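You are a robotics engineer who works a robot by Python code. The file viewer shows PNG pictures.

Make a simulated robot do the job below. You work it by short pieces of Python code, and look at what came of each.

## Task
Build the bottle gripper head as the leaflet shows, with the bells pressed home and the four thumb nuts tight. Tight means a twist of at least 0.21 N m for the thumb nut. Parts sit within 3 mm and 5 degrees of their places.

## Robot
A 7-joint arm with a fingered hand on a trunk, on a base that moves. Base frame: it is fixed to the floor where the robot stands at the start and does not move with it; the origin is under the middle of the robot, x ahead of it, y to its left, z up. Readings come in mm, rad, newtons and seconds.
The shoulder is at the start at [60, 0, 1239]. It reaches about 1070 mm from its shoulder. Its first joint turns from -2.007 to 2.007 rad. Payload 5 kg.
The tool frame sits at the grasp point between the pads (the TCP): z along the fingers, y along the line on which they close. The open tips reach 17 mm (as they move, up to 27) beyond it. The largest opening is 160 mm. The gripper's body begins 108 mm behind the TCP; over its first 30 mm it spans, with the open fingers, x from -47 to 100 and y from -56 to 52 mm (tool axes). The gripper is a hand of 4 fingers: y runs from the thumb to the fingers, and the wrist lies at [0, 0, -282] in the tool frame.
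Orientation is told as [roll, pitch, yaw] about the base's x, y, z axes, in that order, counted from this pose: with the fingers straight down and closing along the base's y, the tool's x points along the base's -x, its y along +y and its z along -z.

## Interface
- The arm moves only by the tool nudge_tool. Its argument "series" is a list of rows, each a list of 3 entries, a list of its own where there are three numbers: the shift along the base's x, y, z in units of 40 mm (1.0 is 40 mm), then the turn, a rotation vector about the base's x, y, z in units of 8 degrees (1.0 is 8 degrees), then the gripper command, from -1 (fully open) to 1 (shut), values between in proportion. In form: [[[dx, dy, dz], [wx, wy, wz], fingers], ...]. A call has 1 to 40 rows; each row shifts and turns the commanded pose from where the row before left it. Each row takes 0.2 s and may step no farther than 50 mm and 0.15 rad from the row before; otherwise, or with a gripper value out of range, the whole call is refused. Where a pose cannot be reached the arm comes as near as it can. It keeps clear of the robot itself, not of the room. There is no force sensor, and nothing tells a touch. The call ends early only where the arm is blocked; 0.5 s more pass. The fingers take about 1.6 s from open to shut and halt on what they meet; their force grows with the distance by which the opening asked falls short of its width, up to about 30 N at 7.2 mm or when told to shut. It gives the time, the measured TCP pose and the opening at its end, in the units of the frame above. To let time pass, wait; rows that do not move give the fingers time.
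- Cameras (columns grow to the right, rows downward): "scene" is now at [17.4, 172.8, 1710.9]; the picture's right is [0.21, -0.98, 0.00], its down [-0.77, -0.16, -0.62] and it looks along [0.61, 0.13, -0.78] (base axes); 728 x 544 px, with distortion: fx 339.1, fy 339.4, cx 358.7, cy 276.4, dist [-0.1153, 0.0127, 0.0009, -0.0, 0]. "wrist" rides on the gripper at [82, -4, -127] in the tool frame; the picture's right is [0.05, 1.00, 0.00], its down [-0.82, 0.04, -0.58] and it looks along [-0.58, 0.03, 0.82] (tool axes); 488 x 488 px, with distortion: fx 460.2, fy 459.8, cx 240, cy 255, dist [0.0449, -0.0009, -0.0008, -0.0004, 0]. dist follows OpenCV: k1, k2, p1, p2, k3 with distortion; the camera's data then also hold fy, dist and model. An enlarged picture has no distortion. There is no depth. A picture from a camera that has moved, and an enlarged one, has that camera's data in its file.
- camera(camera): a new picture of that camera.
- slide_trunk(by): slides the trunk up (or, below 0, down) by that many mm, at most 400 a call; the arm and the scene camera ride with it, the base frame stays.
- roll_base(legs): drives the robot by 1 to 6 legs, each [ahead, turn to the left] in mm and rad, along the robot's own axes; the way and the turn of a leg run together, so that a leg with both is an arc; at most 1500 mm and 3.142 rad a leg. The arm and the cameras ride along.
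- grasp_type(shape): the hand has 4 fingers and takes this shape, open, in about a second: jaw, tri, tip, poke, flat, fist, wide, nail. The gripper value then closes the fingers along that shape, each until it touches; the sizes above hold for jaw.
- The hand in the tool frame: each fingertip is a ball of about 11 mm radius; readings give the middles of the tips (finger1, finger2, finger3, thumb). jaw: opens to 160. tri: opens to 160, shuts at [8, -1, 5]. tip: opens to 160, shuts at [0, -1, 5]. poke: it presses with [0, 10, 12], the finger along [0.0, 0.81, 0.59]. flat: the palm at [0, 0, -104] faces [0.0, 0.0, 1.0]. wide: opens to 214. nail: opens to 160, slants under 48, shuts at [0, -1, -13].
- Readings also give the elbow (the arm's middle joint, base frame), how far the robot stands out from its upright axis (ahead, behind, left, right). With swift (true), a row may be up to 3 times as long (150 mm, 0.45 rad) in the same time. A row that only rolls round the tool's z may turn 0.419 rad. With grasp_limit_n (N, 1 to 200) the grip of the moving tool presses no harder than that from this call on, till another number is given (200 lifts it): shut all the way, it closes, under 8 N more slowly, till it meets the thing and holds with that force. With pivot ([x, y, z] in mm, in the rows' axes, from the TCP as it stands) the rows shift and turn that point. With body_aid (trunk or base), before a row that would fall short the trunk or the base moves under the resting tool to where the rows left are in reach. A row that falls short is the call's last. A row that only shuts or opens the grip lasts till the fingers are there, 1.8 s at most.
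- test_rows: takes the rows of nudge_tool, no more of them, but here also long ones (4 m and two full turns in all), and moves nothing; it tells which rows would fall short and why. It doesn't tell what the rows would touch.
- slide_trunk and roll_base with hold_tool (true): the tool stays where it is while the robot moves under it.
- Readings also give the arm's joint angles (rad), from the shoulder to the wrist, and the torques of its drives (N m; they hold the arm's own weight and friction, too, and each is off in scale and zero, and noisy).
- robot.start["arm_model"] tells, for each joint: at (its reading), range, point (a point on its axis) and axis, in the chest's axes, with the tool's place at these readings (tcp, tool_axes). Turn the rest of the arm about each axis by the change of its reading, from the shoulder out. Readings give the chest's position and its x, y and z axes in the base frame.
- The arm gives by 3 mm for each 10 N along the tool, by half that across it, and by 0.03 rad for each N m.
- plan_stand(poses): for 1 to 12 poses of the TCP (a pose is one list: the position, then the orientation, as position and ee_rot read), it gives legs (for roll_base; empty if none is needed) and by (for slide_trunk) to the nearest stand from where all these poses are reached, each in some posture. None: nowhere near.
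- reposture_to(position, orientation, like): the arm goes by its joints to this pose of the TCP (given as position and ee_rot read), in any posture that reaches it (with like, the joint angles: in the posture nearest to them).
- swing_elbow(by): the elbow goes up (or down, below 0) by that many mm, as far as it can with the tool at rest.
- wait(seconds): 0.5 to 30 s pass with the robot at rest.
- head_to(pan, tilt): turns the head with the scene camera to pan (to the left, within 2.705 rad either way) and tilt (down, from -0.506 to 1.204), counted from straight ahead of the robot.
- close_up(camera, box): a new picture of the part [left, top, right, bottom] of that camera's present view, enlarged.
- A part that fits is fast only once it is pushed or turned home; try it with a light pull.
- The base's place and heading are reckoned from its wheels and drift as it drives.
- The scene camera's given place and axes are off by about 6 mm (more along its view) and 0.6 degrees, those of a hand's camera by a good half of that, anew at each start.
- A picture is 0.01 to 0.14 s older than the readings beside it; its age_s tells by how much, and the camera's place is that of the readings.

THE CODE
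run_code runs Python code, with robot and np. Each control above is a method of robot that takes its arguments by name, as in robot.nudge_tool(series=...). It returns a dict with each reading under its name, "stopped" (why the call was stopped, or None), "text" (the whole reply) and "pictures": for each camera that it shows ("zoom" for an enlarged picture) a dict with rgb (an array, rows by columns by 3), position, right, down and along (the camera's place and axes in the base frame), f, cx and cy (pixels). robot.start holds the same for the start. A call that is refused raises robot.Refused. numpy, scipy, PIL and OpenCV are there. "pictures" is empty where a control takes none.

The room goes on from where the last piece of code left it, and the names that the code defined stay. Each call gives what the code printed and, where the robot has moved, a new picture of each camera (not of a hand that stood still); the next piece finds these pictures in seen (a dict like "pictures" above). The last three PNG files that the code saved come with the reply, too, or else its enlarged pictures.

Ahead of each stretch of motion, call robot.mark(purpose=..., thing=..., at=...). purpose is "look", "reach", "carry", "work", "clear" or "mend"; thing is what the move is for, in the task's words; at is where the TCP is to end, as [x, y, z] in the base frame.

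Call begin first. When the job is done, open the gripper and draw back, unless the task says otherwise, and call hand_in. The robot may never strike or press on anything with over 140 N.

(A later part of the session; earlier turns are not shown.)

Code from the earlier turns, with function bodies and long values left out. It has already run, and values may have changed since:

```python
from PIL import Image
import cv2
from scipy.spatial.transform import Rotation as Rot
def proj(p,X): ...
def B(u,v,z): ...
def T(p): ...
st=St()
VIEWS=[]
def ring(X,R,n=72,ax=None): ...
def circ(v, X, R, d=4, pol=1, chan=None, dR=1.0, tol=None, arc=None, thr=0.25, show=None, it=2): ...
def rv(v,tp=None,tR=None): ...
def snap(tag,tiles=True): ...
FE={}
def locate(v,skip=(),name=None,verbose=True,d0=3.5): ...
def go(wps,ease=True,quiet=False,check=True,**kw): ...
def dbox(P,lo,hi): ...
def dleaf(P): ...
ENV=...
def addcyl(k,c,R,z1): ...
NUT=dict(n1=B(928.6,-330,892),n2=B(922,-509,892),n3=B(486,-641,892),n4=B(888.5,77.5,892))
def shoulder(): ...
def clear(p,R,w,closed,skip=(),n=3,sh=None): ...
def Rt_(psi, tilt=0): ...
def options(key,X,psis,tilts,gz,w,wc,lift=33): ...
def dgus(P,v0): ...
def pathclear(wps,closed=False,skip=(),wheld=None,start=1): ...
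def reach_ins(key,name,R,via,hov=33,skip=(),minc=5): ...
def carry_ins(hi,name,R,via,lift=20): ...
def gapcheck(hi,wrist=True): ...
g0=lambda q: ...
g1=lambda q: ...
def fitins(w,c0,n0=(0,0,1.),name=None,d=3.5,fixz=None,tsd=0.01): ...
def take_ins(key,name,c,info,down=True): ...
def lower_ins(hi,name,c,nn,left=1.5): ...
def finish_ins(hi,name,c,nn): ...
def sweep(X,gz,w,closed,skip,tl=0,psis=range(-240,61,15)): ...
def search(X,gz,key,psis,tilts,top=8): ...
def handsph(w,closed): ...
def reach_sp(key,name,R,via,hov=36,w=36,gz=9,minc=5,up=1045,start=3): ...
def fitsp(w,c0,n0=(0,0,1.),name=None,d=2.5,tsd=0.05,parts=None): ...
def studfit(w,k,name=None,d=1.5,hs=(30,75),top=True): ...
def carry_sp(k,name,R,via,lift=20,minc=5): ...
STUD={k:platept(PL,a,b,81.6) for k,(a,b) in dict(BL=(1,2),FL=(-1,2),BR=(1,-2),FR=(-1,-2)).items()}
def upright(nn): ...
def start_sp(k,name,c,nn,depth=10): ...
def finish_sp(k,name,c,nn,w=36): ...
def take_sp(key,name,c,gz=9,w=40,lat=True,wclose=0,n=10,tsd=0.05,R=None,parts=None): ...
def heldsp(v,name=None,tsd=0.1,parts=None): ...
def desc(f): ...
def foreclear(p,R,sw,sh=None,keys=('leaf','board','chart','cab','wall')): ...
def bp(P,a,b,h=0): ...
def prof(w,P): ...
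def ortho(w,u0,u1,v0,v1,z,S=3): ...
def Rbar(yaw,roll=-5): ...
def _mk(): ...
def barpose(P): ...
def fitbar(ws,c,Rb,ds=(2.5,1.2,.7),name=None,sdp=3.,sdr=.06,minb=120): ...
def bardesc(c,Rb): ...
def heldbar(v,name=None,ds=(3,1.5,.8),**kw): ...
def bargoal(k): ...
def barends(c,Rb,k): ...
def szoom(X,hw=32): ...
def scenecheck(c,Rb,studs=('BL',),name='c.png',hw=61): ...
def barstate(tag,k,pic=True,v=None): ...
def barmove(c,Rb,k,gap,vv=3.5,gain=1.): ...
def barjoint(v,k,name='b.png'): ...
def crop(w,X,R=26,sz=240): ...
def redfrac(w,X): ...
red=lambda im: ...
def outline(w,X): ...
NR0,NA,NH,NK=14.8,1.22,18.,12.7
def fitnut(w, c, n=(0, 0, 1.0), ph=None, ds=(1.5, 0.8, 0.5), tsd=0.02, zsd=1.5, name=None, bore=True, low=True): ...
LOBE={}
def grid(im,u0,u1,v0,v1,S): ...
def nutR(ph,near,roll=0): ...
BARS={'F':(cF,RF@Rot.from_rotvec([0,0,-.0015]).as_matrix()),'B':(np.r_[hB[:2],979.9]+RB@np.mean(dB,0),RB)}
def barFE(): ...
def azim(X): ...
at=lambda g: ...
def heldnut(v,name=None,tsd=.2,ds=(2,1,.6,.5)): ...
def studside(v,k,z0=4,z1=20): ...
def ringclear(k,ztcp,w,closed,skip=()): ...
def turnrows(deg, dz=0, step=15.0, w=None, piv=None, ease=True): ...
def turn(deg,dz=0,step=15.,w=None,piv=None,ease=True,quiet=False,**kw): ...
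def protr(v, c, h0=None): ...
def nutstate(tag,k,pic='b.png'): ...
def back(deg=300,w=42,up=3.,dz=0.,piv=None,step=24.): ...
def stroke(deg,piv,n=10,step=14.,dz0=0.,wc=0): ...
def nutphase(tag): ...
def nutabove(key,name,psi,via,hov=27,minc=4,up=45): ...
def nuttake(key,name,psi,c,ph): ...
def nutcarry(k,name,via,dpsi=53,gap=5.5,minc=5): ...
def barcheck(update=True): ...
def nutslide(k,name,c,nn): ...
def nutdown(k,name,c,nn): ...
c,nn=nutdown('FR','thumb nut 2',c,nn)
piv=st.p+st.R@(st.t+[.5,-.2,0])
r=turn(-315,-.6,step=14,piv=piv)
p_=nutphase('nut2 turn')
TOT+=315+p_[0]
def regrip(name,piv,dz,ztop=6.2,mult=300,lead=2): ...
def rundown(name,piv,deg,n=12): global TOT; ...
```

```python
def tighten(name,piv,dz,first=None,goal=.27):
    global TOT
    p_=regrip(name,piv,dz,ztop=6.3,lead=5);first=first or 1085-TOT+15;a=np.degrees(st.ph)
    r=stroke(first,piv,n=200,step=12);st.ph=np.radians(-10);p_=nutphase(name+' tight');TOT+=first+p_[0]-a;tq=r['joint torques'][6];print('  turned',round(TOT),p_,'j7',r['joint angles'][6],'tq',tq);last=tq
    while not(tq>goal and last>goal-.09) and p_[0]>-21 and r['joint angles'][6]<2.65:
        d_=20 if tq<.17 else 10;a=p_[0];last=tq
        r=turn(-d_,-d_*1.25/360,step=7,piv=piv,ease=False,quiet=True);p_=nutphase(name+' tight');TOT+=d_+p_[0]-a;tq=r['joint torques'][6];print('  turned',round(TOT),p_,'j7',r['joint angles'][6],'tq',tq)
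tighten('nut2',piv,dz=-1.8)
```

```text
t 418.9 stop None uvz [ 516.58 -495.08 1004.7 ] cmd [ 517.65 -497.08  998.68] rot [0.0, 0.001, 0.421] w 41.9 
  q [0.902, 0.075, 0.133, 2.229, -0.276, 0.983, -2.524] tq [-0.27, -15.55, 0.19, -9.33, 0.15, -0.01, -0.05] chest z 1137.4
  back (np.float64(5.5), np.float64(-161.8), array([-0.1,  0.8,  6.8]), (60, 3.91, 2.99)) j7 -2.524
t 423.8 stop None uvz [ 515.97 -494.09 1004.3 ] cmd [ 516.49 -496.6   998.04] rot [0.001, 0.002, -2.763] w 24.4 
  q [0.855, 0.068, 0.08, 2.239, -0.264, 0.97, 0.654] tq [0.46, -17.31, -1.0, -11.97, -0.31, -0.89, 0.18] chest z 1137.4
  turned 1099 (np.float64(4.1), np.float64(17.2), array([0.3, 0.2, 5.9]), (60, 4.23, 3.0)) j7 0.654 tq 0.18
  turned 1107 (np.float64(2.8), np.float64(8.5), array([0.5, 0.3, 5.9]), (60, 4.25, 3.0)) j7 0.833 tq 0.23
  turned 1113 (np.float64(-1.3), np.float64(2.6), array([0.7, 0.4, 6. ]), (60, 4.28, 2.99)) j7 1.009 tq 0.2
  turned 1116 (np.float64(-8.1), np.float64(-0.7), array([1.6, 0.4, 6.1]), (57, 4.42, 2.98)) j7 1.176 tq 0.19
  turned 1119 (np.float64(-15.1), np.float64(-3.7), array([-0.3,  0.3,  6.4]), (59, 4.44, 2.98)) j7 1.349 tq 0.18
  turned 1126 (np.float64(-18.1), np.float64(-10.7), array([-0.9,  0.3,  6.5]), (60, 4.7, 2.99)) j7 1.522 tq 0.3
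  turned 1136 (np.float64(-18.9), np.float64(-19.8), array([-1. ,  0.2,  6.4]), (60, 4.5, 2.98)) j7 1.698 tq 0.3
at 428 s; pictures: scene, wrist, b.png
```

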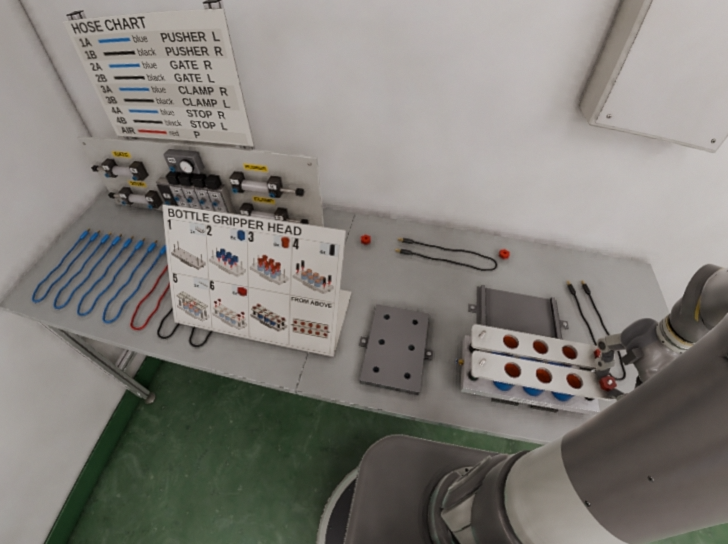

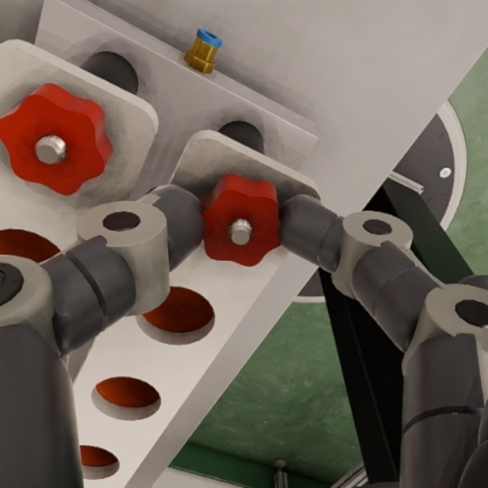

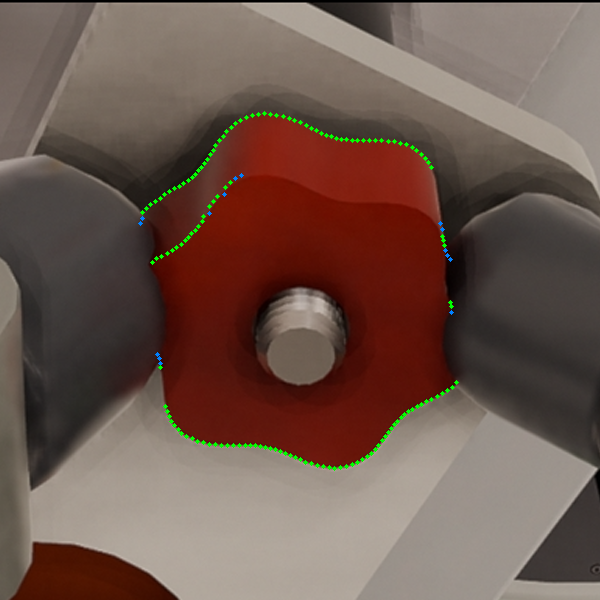

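```python
addcyl('nutFR',T(STUD['FR']),16,998);NUT['n1']=B(928.6,-332.3,893.7);ENV['cable1']=lambda P:dbox(P,(852,-314,876),(922,-14,882))
c,ph=nutabove('n1','thumb nut 3',LOBE['n1']-60,[dict(p=B(660,-420,1035),R=Rt_(-130,0),b=60),dict(p=B(850,-345,965),R=Rt_(-20,0),b=50)])
```

```text
clearance [(6.9, ('f2', 'nutFR'), 2), (11.7, ('thumb', 'nutFR'), 2), (13.0, ('thumb', 'nutBR'), 2), (14.8, ('f2', 'studBR'), 9), (14.9, ('f2', 'n1'), 33)] of 33
t 437.0 stop None uvz [ 927.63 -332.59  935.1 ] cmd [ 927.84 -331.74  926.3 ] rot [0.004, 0.004, 0.403] w 38.7 
  q [0.449, 0.962, 0.55, 1.114, -0.876, 1.408, -1.808] tq [-0.3, -34.65, 7.89, -9.95, 0.27, -0.04, -0.1] chest z 1137.5
[ 929.11 -331.46  885.41] 55.56168455635282 [(78, 78, -0.01), (32, 39, -0.02), (62, 62, -0.0), (60, 60, 0.13)] [[28.9, 122.1, -13.4], [-0.1, 30.3, 6.1], [-29.9, 124.4, -14.4], [0.2, -32.7, 4.7]]
at 437 s; pictures: scene, wrist, a.png
```

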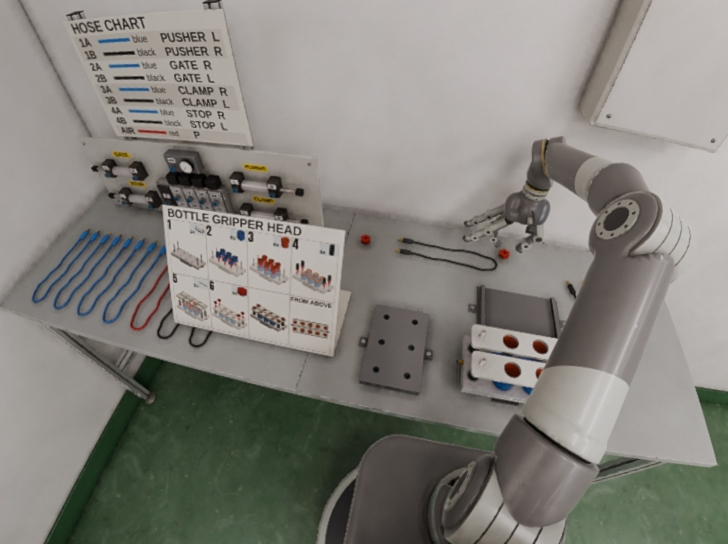

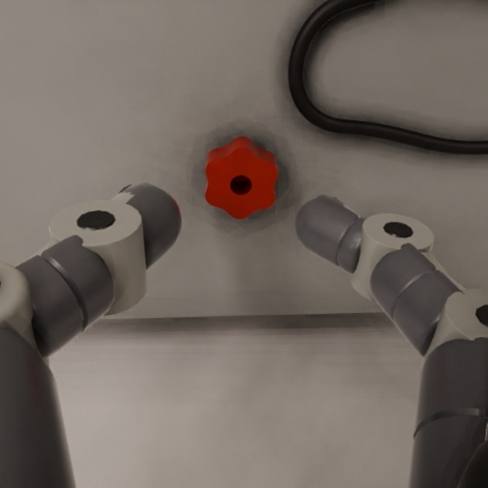

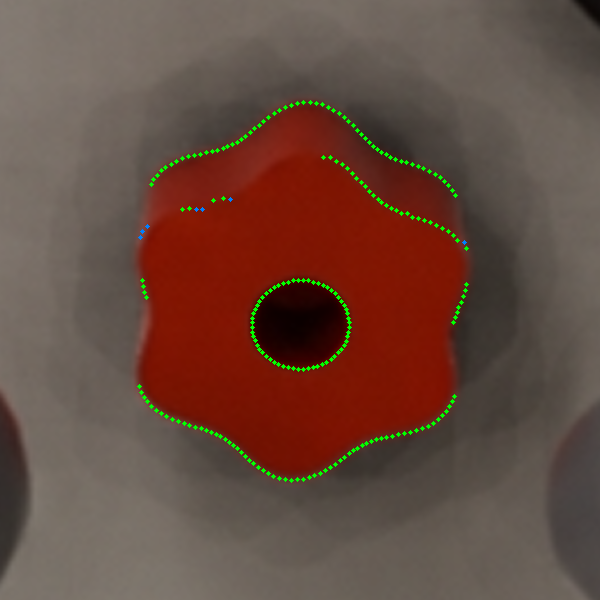

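```python
st.p=st.p+[0,0,8.5];c=c+[0,0,8.5];v=snap('nut3 above');c,nn,ph,info=fitnut(rv(v),c,ph=ph,tsd=.005,zsd=4);print(T(c),info)
nuttake('n1','thumb nut 3',-4.4,c+[0,0,.2],ph)
```

```text
[ 929.11 -331.46  893.91] [(78, 78, -0.01), (30, 35, -0.01), (62, 62, -0.0), (59, 60, 0.12)]
t 438.2 stop None uvz [ 927.66 -329.91  898.1 ] cmd [ 928.35 -330.9   899.51] rot [0.004, 0.003, 0.401] w 38.7 
  q [0.456, 1.005, 0.56, 1.134, -0.89, 1.34, -1.756] tq [-1.1, -32.45, 7.21, -8.8, 0.15, -0.21, -0.08] chest z 1135.8
open [-0.97 -1.37  5.96] [(78, 78, -0.01), (48, 52, -0.01), (63, 63, -0.01), (60, 60, 0.13)] [[28.9, 122.1, -13.4], [-0.1, 30.3, 6.1], [-29.9, 124.4, -14.4], [0.2, -32.7, 4.7]]
t 439.7 stop None uvz [ 927.7  -330.49  897.7 ] cmd [ 928.35 -330.9   899.51] rot [-0.001, 0.001, 0.401] w 27.1 
  q [0.454, 1.005, 0.559, 1.134, -0.892, 1.339, -1.752] tq [-0.68, -33.05, 7.98, -8.87, 0.5, 0.08, -0.13] chest z 1135.7
  tips [0.2, 23.3, 5.8] [0.7, -25.5, 2.8]
nut in tool [-0.8  -1.03  5.2 ] tilt in tool [0.1 0.5] phase -0.0 tilt uv [-0.   0.5] [(78, 78, -0.01), (43, 49, -0.01), (62, 62, -0.01), (60, 60, 0.13)]
at 440 s; pictures: scene, wrist, a.png, b.png
```

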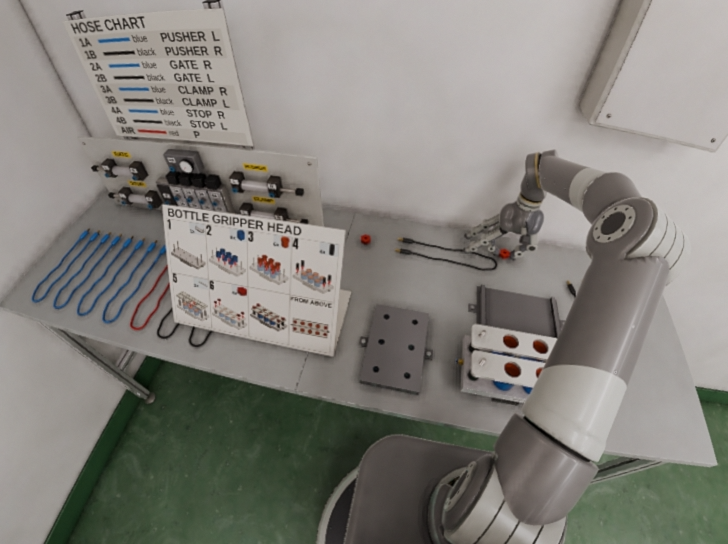

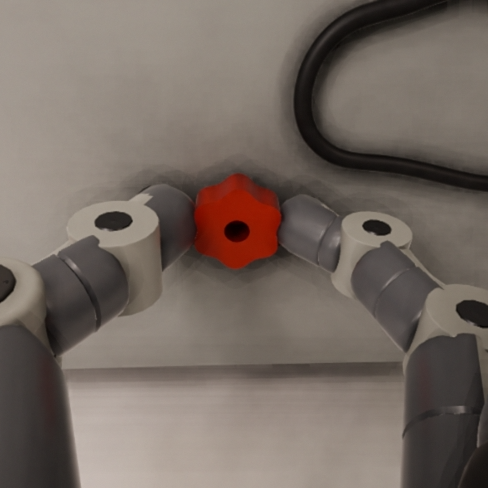

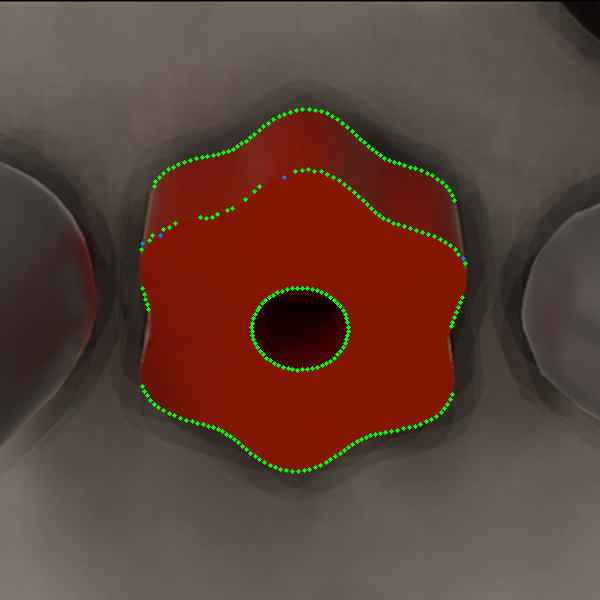

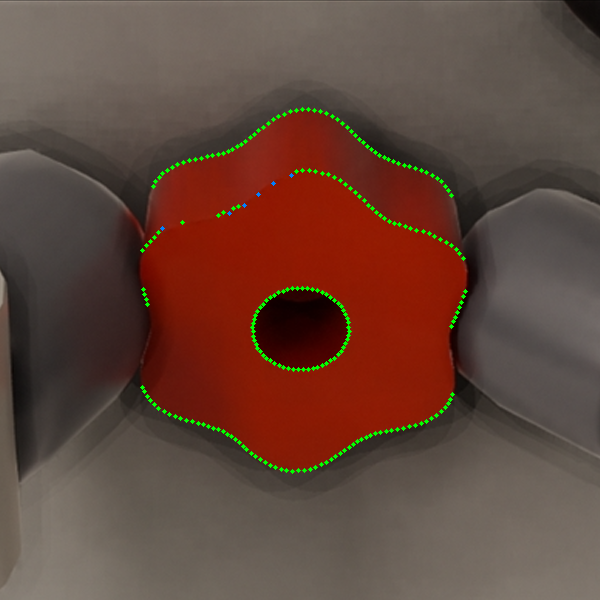

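```python
c,nn=nutcarry('BL','thumb nut 3',[dict(p=B(800,-300,1000),R=Rt_(20,0),b=50),dict(p=B(630,-248,1058),R=True,b=30)])
```

```text
clearance [(16.1, ('f2', 'studBL'), 16), (17.8, ('f2', 'cable1'), 4), (18.4, ('thumb', 'studBL'), 16), (19.4, ('f1', 'cable1'), 4), (23.4, ('f2', 'table'), 4)] of 16
16 rows
every row is in reach
fingertips at the last pose, as now bent (base frame): [[510.0, 42.0, 1003.0], [599.0, 55.0, 995.0], [520.0, 101.0, 1004.0], [647.0, 46.0, 997.0]]
t 443.3 stop None uvz [ 578.31 -235.28 1029.4 ] cmd [ 576.85 -238.2  1030.97] rot [0.004, 0.001, 1.375] w 27.1 
  q [0.991, -0.129, 0.909, 2.323, -0.155, 1.059, -2.908] tq [-0.04, -6.46, -1.46, -10.25, 0.02, 0.07, -0.14] chest z 1136.1
loc {'eFl': (19, np.float64(0.11)), 'hB64': (50, np.float64(0.24)), 'eBb': (39, np.float64(0.14)), 'eBf': (32, np.float64(0.17))} 
  true-cmd [ 0.48  1.46 -3.89] [-1.32  8.14 -5.16] true-prior [-0.49 -1.48 -1.88 -0.96  4.23 -4.62] sd [0.11 0.14 0.17 2.29 1.96 1.19]
nut in tool [-1.05 -0.94  5.17] tilt in tool [0.7 0.7] phase 0.1 tilt uv [-0.6 -0.2] [(78, 78, -0.01), (4, 9, 0.2), (62, 62, -0.01), (54, 60, 0.14)]
top [ 1.15  2.51 19.63] foot [1.32 2.58 1.63]
at 443 s; pictures: scene, wrist, a.png, b.png
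```

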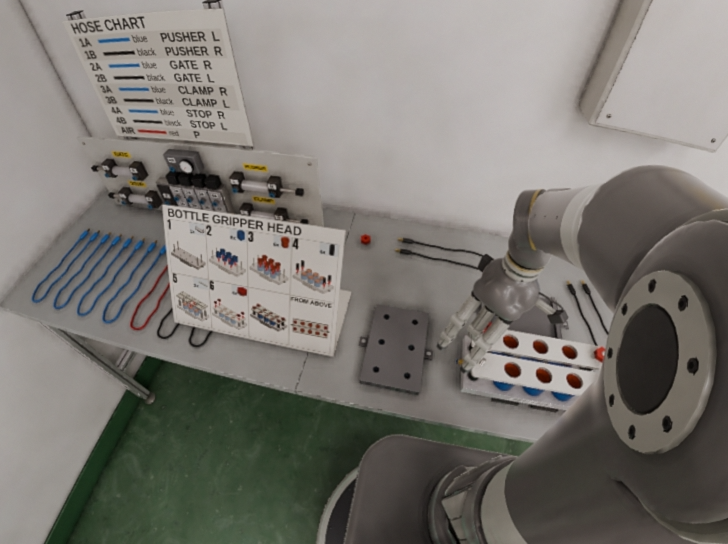

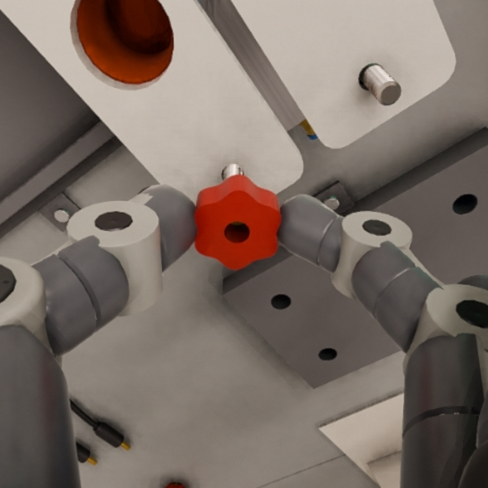

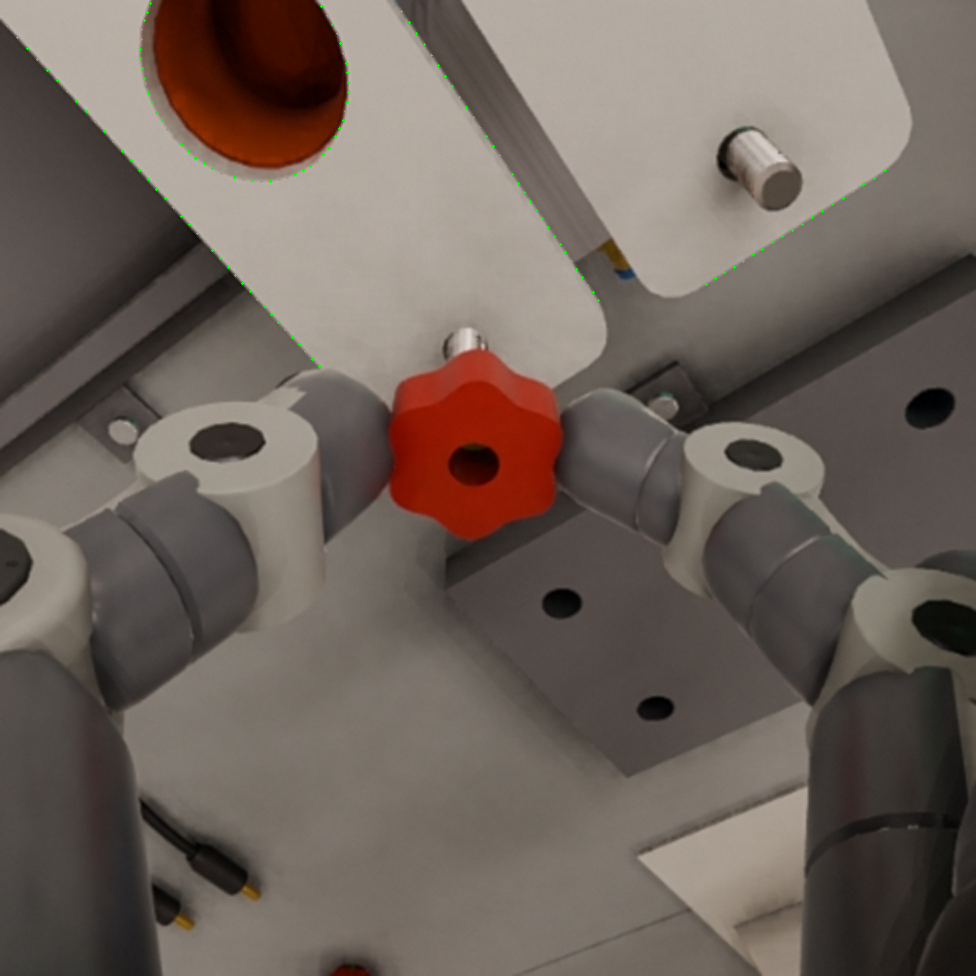

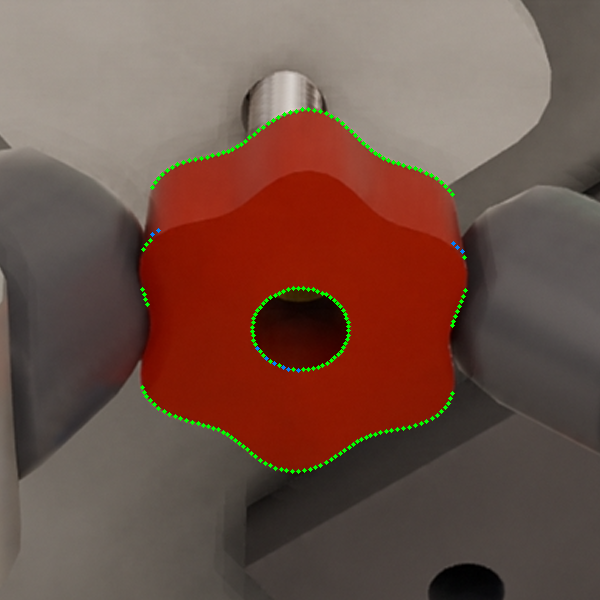

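```python
def barupdate():
    for k,(c_,R_) in list(BARS.items()):
        E=[]
        for b_ in (64,0,-64):
            X=c_+R_@[0,b_,0];z=szoom(X,61);q=circ(z,X,17.57,d=3,pol=1,dR=.3,chan=[0,.5,.5])
            if q and q['frac']>.5: E.append((b_,*(R_.T@(q['X']-X))[:2],q['frac']))
        print(k,np.round(E,2).tolist());E=np.array(E)
        if len(E)>=2:
            k1,k0=np.polyfit(E[:,0],E[:,1],1);BARS[k]=(c_+R_@[k0-.07,E[:,2].mean()-.07,0],R_@Rot.from_rotvec([0,0,-k1]).as_matrix())
        hk,Rk=bargoal(k);print('   off its place',np.round(Rk.T@(BARS[k][0]-hk),2)[:2],'yaw deg',np.round(np.degrees(Rot.from_matrix(Rk.T@BARS[k][1]).as_rotvec()[2]),2))
    barFE()
barupdate();v=VIEWS[-1];locate(v,name='a.png',d0=3.5);c,nn=heldnut(v);print('foot',T(c-NH*nn)-T(STUD['BL']))
```

```text
F [[64.0, 0.83, -0.09, 0.94], [0.0, 0.56, -0.01, 0.98], [-64.0, 0.28, 0.02, 0.99]]
   off its place [ 0.59 -0.6 ] yaw deg -0.33
B [[64.0, 0.0, -0.19, 0.95], [0.0, 0.0, -0.1, 0.94], [-64.0, -0.0, -0.08, 0.98]]
   off its place [1.1  0.65] yaw deg -0.0
loc {'eFb': (29, np.float64(0.03)), 'eFl': (19, np.float64(0.03)), 'hB64': (51, np.float64(0.1)), 'eBb': (41, np.float64(0.07))} 
  true-cmd [-0.56  1.09 -2.55] [-1.18  5.41 -1.98] true-prior [-1.25 -2.29 -0.54 -0.81  1.5  -1.43] sd [0.11 0.14 0.16 2.28 1.97 1.17]
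nut in tool [-1.05 -0.94  5.17] tilt in tool [0.7 0.7] phase 0.1 tilt uv [-0.7 -0.2] [(78, 78, -0.01), (4, 9, 0.2), (62, 62, -0.01), (54, 60, 0.14)]
foot [0.33 2.18 2.98]
at 443 s; pictures: a.png
```

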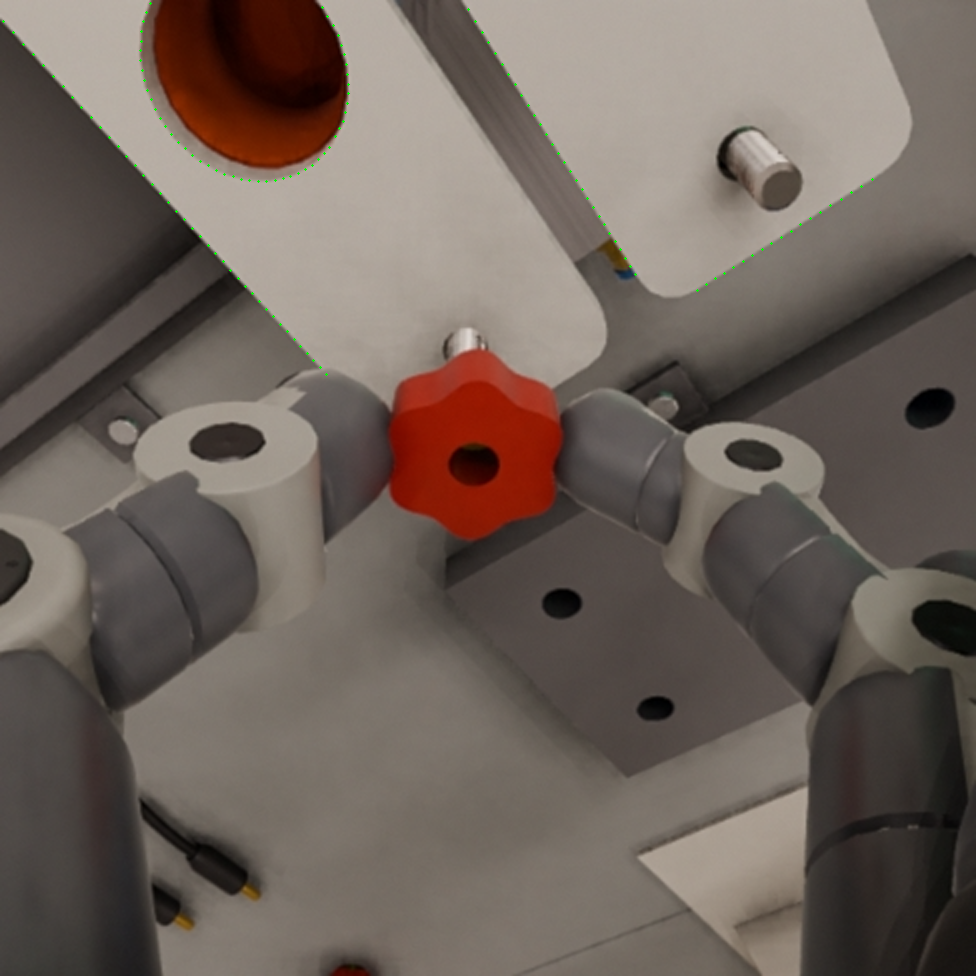

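```python
w=rv(v,*v['true']);q=circ(w,STUD['FL'],3,d=2.5,pol=0,dR=.3);print(q and (T(q['X'])-T(STUD['FL']),q['R'],q['frac']))
F=w['full'];im=np.ascontiguousarray(cv2.resize(F['rgb'].astype(np.uint8),None,fx=4,fy=4,interpolation=cv2.INTER_CUBIC))
for k in ('FL','BL'):
    for dz,R_ in ((0,3),(-22.4,4)):
        for q_ in proj(F,ring(STUD[k]+[0,0,dz],R_)): cv2.circle(im,(int(q_[0]*4+2),int(q_[1]*4+2)),1,(0,255,0),-1)
Image.fromarray(im[200:1000,750:1750]).save('a.png')
```

```text
(array([ 0.62, -0.01,  0.  ]), np.float64(3.105729883407327), 0.6527777777777778)
at 443 s; pictures: a.png
```

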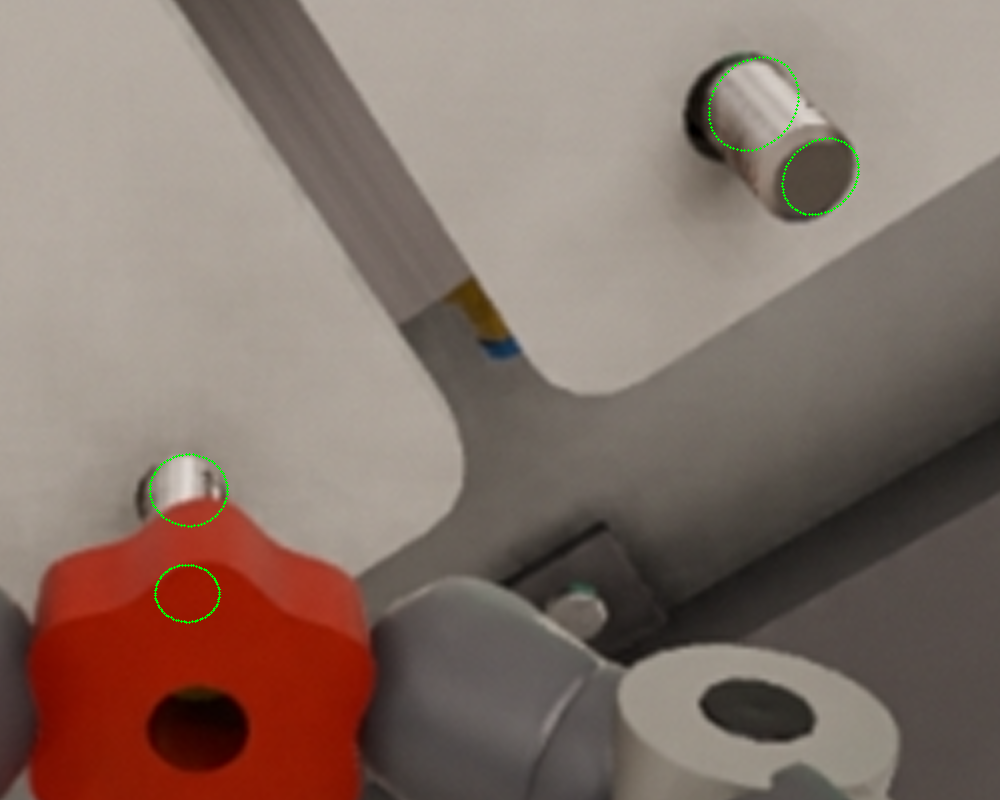

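```python
def nutenter(k,name,c,nn,bias=B(.3,0,0)):
    h=STUD[k]+bias;e=h-(c-NH*nn);g=-e[2];e[2]=0;p0=st.p.copy()
    r=go([dict(p=p0+e+[0,0,-max(g-2.5,0)],v=2.5)],ease=False)
    v=snap(name+' near');locate(v,verbose=False);c,nn=heldnut(v);e=h-(c-NH*nn);g=-e[2];e[2]=0;print('near',T(c-NH*nn)-T(h));p0=st.p.copy();t0=st.t.copy()
    assert np.linalg.norm(e)<2 and g>.3
    r=go([dict(p=p0+e+[0,0,-min(g-.5,1)],v=2),dict(p=p0+e+[0,0,-g-4.5],v=2.4)],ease=False)
    v=snap(name+' start');locate(v,name='a.png');c,nn=heldnut(v,'b.png');f=T(c-NH*nn)-T(h);print('foot',f)
    assert f[2]<-2.5 and abs(st.t[2]-t0[2])<.4 and np.abs(f[:2]).max()<1.6,'did not enter'
    return c,nn
c,nn=nutenter('BL','thumb nut 3',c,nn)
c,nn=nutdown('BL','thumb nut 3',c,nn)
```

```text
t 443.8 stop None uvz [ 577.87 -239.43 1028.2 ] cmd [ 576.82 -240.39 1030.5 ] rot [0.004, 0.001, 1.375] w 27.1 
  q [0.993, -0.126, 0.904, 2.323, -0.157, 1.059, -2.913] tq [-0.39, -6.3, -1.62, -9.65, 0.14, -0.02, -0.09] chest z 1136.1
nut in tool [-1.06 -0.95  5.21] tilt in tool [0.7 0.7] phase 0.1 tilt uv [-0.9 -0.2] [(78, 78, -0.01), (4, 11, 0.24), (62, 62, -0.01), (51, 60, 0.14)]
near [-0.22 -1.04  3.29]
t 445.0 stop None uvz [ 577.88 -238.76 1021.2 ] cmd [ 577.04 -239.34 1022.71] rot [0.004, 0.001, 1.373] w 27.1 
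  q [0.993, -0.103, 0.913, 2.332, -0.168, 1.028, -2.882] tq [-0.67, -7.03, -1.12, -9.55, 0.08, -0.01, -0.17] chest z 1136.1
loc {'stFL': (51, np.float64(0.23)), 'eFb': (31, np.float64(0.18)), 'eFl': (19, np.float64(0.02)), 'hB64': (57, np.float64(0.12)), 'eBb': (36, np.float64(0.05))} 
  true-cmd [-0.81 -0.76 -1.9 ] [ 0.39  2.43 -2.6 ] true-prior [-0.65 -1.56 -0.65  0.38  0.1  -1.55] sd [0.08 0.1  0.12 1.77 1.84 1.06]
nut in tool [-1.05 -0.94  5.21] tilt in tool [0.7 0.8] phase 0.2 tilt uv [-1.  -0.2] [(78, 78, -0.01), (8, 16, 0.19), (62, 62, -0.01), (45, 60, 0.14)]
foot [ 0.1  -0.81 -4.67]
t 446.3 stop None uvz [ 577.48 -238.   1006.8 ] cmd [ 576.87 -238.76 1006.68] rot [0.004, 0.001, 1.375] w 27.1 
  q [0.99, -0.059, 0.927, 2.349, -0.192, 0.972, -2.82] tq [-0.66, -6.79, -0.47, -8.51, -0.12, 0.09, -0.16] chest z 1136.2
nut in tool [-1.12 -0.97  4.69] tilt in tool [1.2 0.3] phase 0.2 tilt uv [-1.  -0.7] [(78, 78, -0.01), (21, 23, 0.04), (62, 62, -0.01), (42, 60, 0.14)]
   foot [  0.42   0.09 -18.83] true-cmd [-0.67 -0.64 -0.54] stud out (60, 0.93, 3.0) j7 None
at 446 s; pictures: scene, wrist, a.png, b.png
```

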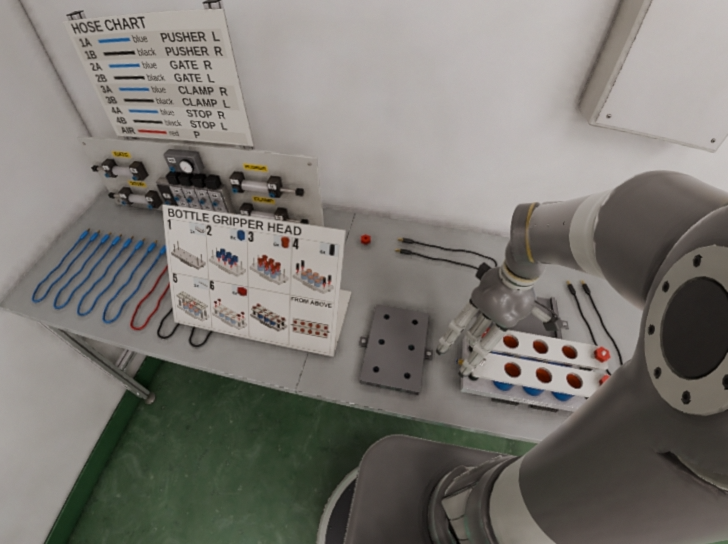

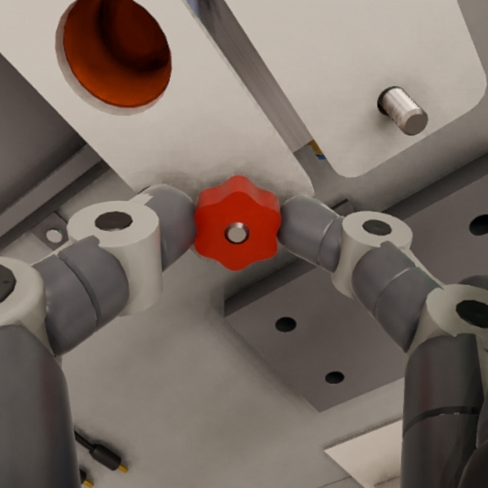

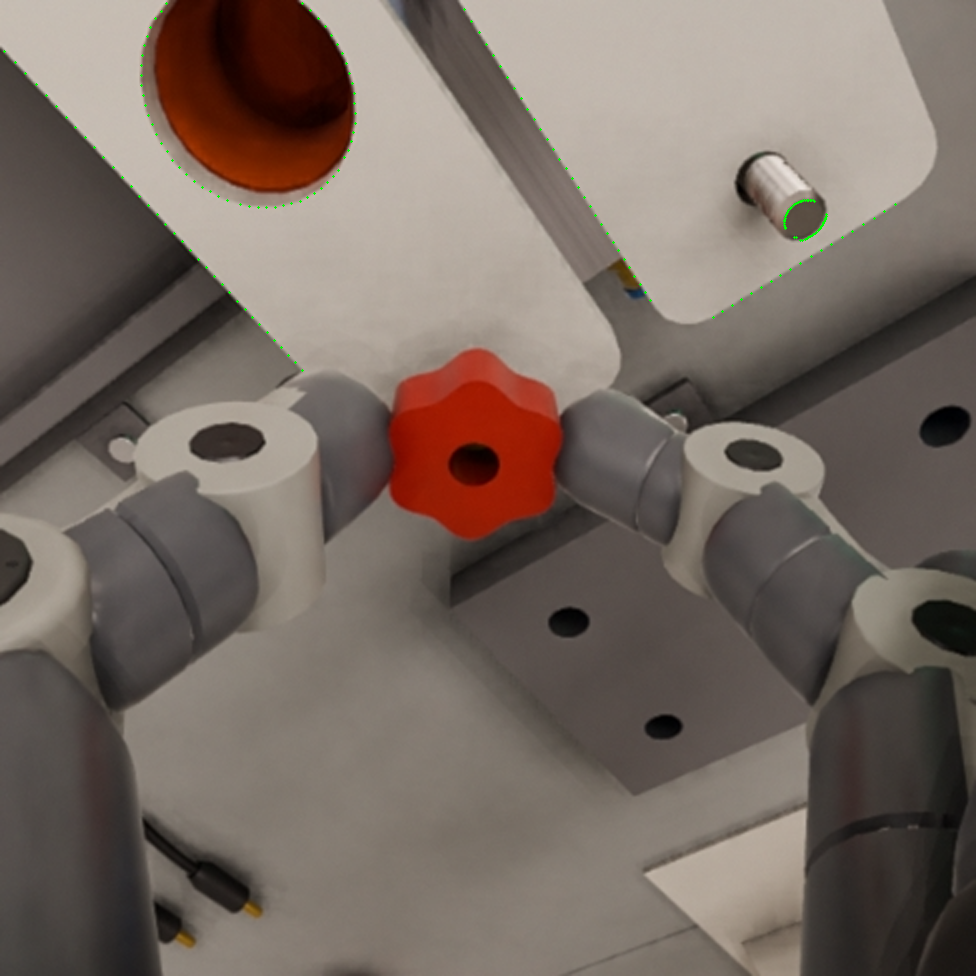

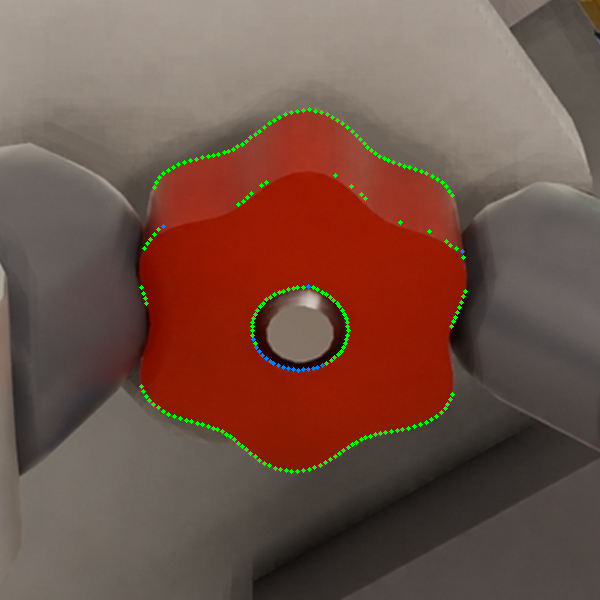

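```python
robot.mark(purpose='work',thing='thumb nut 3',at=(st.p-[0,0,3]).tolist())
piv=st.p+st.R@(st.t+[.7,0,0]);TOT=0
t=robot.test_rows(series=turnrows(-315,-.6,8.3,piv=piv)[0]);print(t['text']);assert 'every row' in t['text']
r=turn(-315,-.6,step=14,piv=piv);p_=nutphase('nut3 turn');print(p_,r['joint angles'][6],r['joint torques'][6]);TOT+=315+p_[0]
assert p_[3][1]>1.4,'no advance'
regrip('nut3',piv,dz=1.0);rundown('nut3',piv,306)
regrip('nut3',piv,dz=-.6);rundown('nut3',piv,306)
```

```text
every row is in reach
fingertips at the last pose, as now bent (base frame): [[559.0, -29.0, 1001.0], [603.0, 36.0, 999.0], [527.0, 21.0, 1000.0], [644.0, 64.0, 1001.0]]
t 451.4 stop None uvz [ 575.78 -238.7  1005.1 ] cmd [ 576.98 -239.56 1006.08] rot [0.002, -0.002, 2.154] w 26.5 
  q [1.415, -0.161, 1.306, 2.354, -0.051, 0.984, 2.529] tq [0.14, -1.41, -3.4, -8.77, -1.11, -0.01, -0.05] chest z 1136.3
(np.float64(-6.0), np.float64(-50.2), array([-1.1, -2. ,  4.8]), (58, 1.85, 2.98)) 2.529 -0.05
t 455.8 stop None uvz [ 576.84 -239.69 1006.4 ] cmd [ 576.91 -238.64 1007.08] rot [0.0, -0.003, 1.259] w 41.5 
  q [0.667, -0.049, 0.611, 2.354, -0.216, 0.967, -2.684] tq [-0.58, -9.49, -0.2, -9.72, 0.19, 0.05, 0.0] chest z 1136.3
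  back (np.float64(2.7), np.float64(-110.9), array([-2.4, -0.3,  6.4]), (59, 2.04, 2.99)) j7 -2.684
t 461.8 stop None uvz [ 577.33 -239.61 1005.4 ] cmd [ 577.   -239.59 1006.02] rot [0.001, 0.005, 2.191] w 26.0 
  q [0.911, -0.058, 0.85, 2.354, -0.201, 0.963, 2.656] tq [-0.2, -7.97, 0.08, -9.44, -0.13, 0.47, -0.1] chest z 1136.6
  turned 614 (np.float64(2.2), np.float64(-56.4), array([-2.4, -0.8,  6.4]), (60, 2.9, 2.99)) j7 2.656 tq -0.1
t 466.3 stop None uvz [ 576.41 -237.67 1006.5 ] cmd [ 576.96 -238.54 1005.42] rot [0.005, 0.001, 1.148] w 42.1 
  q [0.496, -0.042, 0.447, 2.353, -0.23, 0.97, -2.555] tq [-0.24, -11.15, 0.52, -9.84, -0.04, 0.09, -0.07] chest z 1136.6
  back (np.float64(2.2), np.float64(-116.7), array([-2.1, -1.6,  6.9]), (59, 3.13, 2.99)) j7 -2.555
t 472.3 stop None uvz [ 576.21 -240.04 1005.1 ] cmd [ 576.94 -239.49 1004.35] rot [-0.001, 0.002, 2.085] w 26.2 
  q [0.559, -0.045, 0.504, 2.356, -0.225, 0.96, 2.787] tq [-0.8, -11.13, 0.35, -9.43, 0.52, 0.59, -0.11] chest z 1136.6
  turned 920 (np.float64(1.8), np.float64(-62.3), array([-2.2, -1.3,  7.2]), (58, 4.02, 2.98)) j7 2.787 tq -0.11
at 472 s; pictures: scene, wrist, b.png
```

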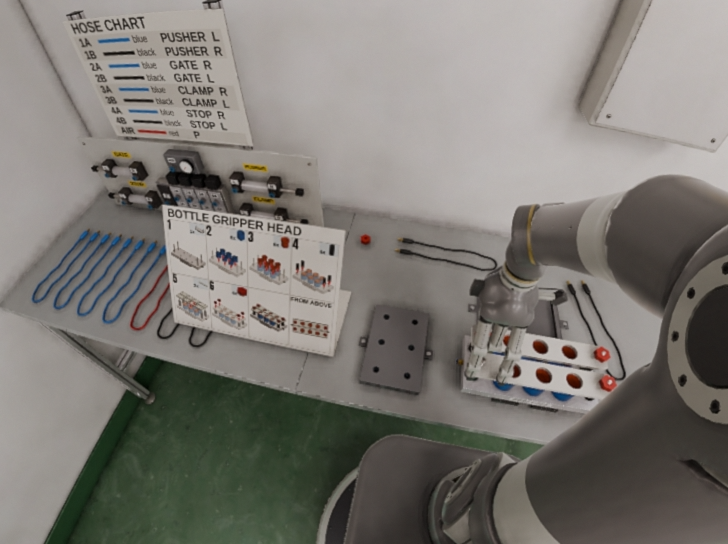

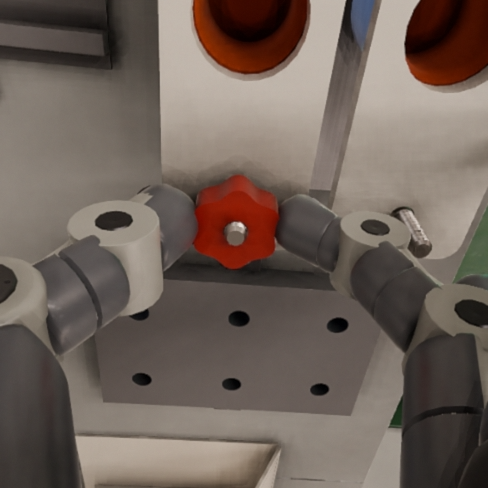

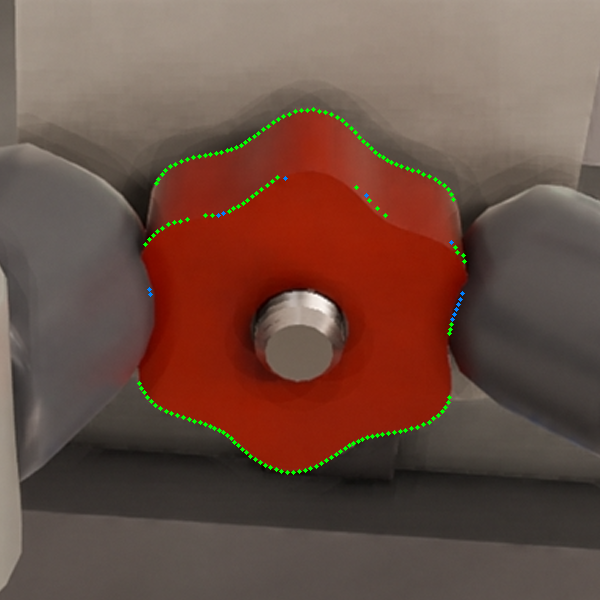

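```python
tighten('nut3',piv,dz=-1.3,first=205)
```

```text
t 476.8 stop None uvz [ 576.1 -237.4 1005.1] cmd [ 576.98 -238.49 1003.05] rot [-0.001, 0.0, 1.107] w 42.1 
  q [0.284, -0.038, 0.241, 2.356, -0.246, 0.962, -2.491] tq [-0.94, -11.78, 0.27, -9.2, -0.02, -0.09, -0.14] chest z 1136.6
  back (np.float64(5.4), np.float64(-122.6), array([-2.1, -0.9,  7.1]), (60, 4.26, 2.99)) j7 -2.491
t 482.0 stop None uvz [ 580.7  -237.63 1004.9 ] cmd [ 578.48 -239.9  1002.34] rot [0.005, 0.009, -2.472] w 25.8 
  q [0.33, -0.037, 0.286, 2.354, -0.239, 0.946, 1.089] tq [1.31, -12.66, -2.88, -6.97, -1.19, 1.11, 0.23] chest z 1136.6
  turned 1117 (np.float64(-2.8), np.float64(40.5), array([-3.4, -0.9,  6.2]), (60, 4.2, 3.0)) j7 1.089 tq 0.23
  turned 1120 (np.float64(-9.4), np.float64(37.2), array([-3.2, -1. ,  6.4]), (60, 4.23, 3.0)) j7 1.267 tq 0.19
  turned 1123 (np.float64(-17.0), np.float64(34.8), array([-1.4, -0.9,  6.7]), (60, 4.24, 2.99)) j7 1.438 tq 0.28
at 484 s; pictures: scene, wrist, b.png
```

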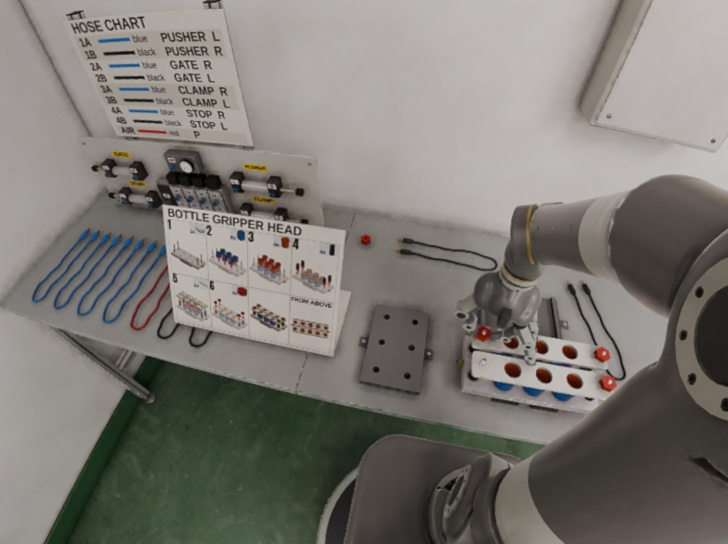

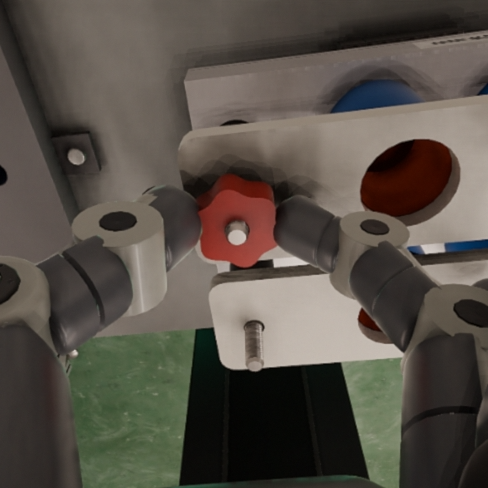

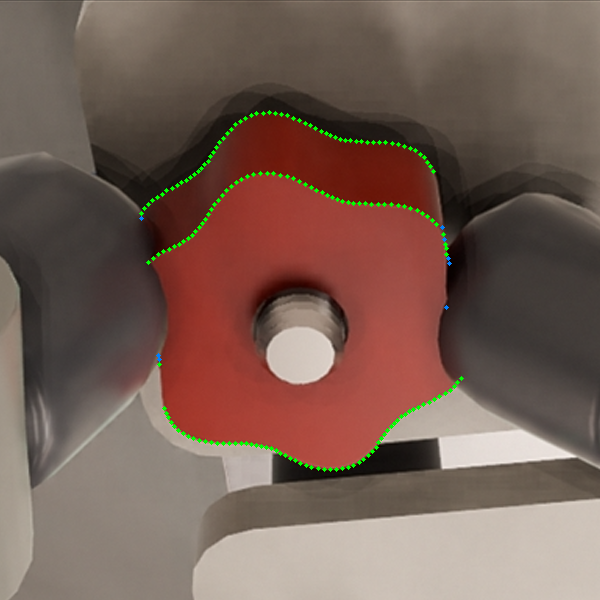

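```python
a=np.degrees(st.ph);r=turn(-12,0,step=6,piv=piv,ease=False,quiet=True);p_=nutphase('nut3 tight');TOT+=12+p_[0]-a;print(round(TOT),p_,r['joint torques'],r['position'],st.p)
```

```text
1133 (np.float64(-18.4), np.float64(24.1), array([-1.4, -1. ,  6.6]), (60, 4.36, 2.99)) [0.44, -12.57, -2.09, -9.04, -0.86, -0.04, 0.33] [624.9, 51.8, 1004.3] [ 623.85   49.55 1002.27]
at 484 s; pictures: scene, wrist, b.png
```

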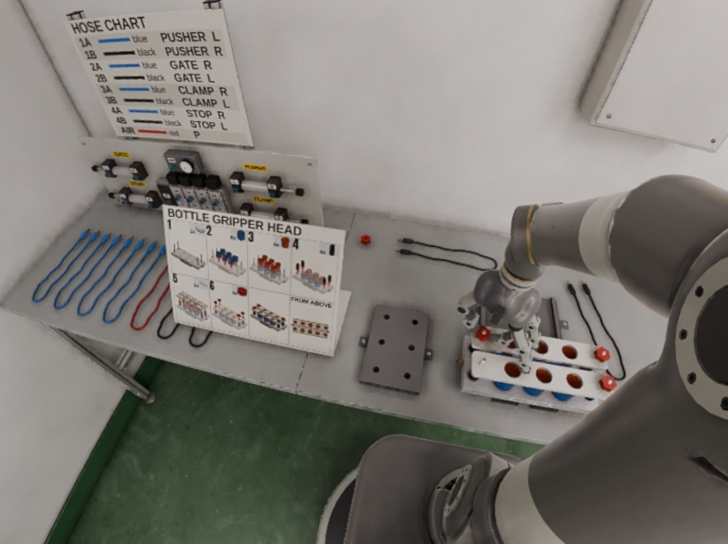

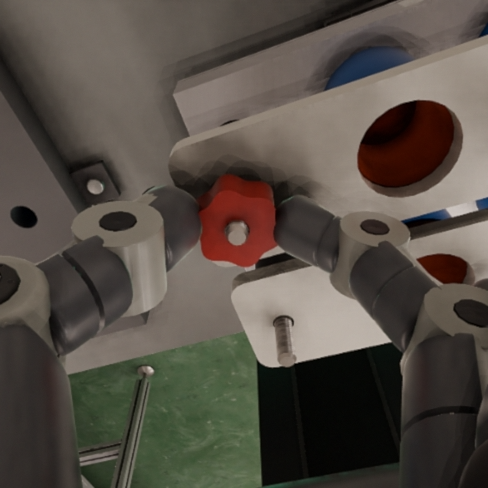

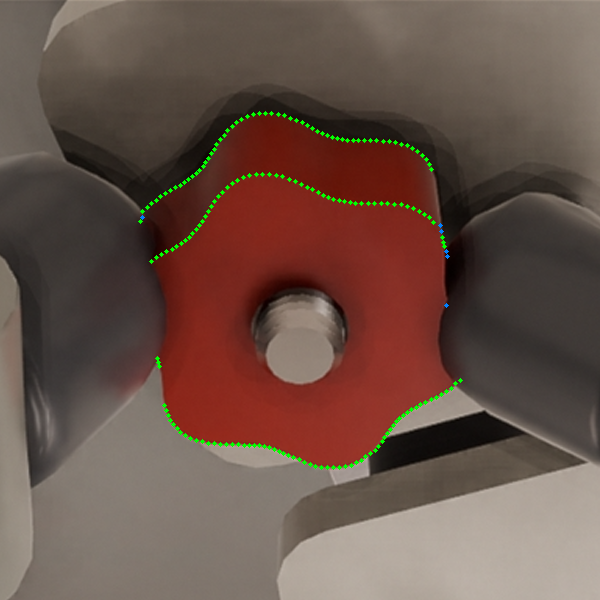

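```python
addcyl('nutBL',T(STUD['BL']),16,998);st.p=st.p+[0,0,1.5];NUT['n4']=B(891,77.4,893.7)
c,ph=nutabove('n4','thumb nut 4',LOBE['n4']+60,[dict(p=B(700,-150,1040),R=Rt_(-90,0),b=60),dict(p=B(830,10,985),R=Rt_(35,0),b=50)])
```

```text
clearance [(11.6, ('f2', 'nutBL'), 2), (14.3, ('f2', 'n4'), 37), (14.7, ('thumb', 'nutBL'), 2), (18.1, ('thumb', 'n4'), 37), (18.8, ('f2', 'studBL'), 2)] of 37
t 493.7 stop None uvz [889.85  75.64 926.6 ] cmd [890.31  76.76 926.3 ] rot [0.004, 0.008, 1.776] w 38.9 
  q [-0.11, 1.084, 0.714, 0.97, -1.098, 1.531, -2.599] tq [-0.32, -36.48, 9.42, -9.07, 0.21, -0.01, -0.1] chest z 1136.5
[890.69  77.36 892.7 ] 14.183940491229691 [(78, 78, -0.01), (29, 39, -0.01), (62, 62, -0.0), (59, 60, 0.12)] [[29.5, 123.8, -13.8], [-0.8, 29.7, 7.6], [-29.6, 124.0, -13.8], [0.0, -33.2, 4.0]]
at 494 s; pictures: scene, wrist, a.png
```

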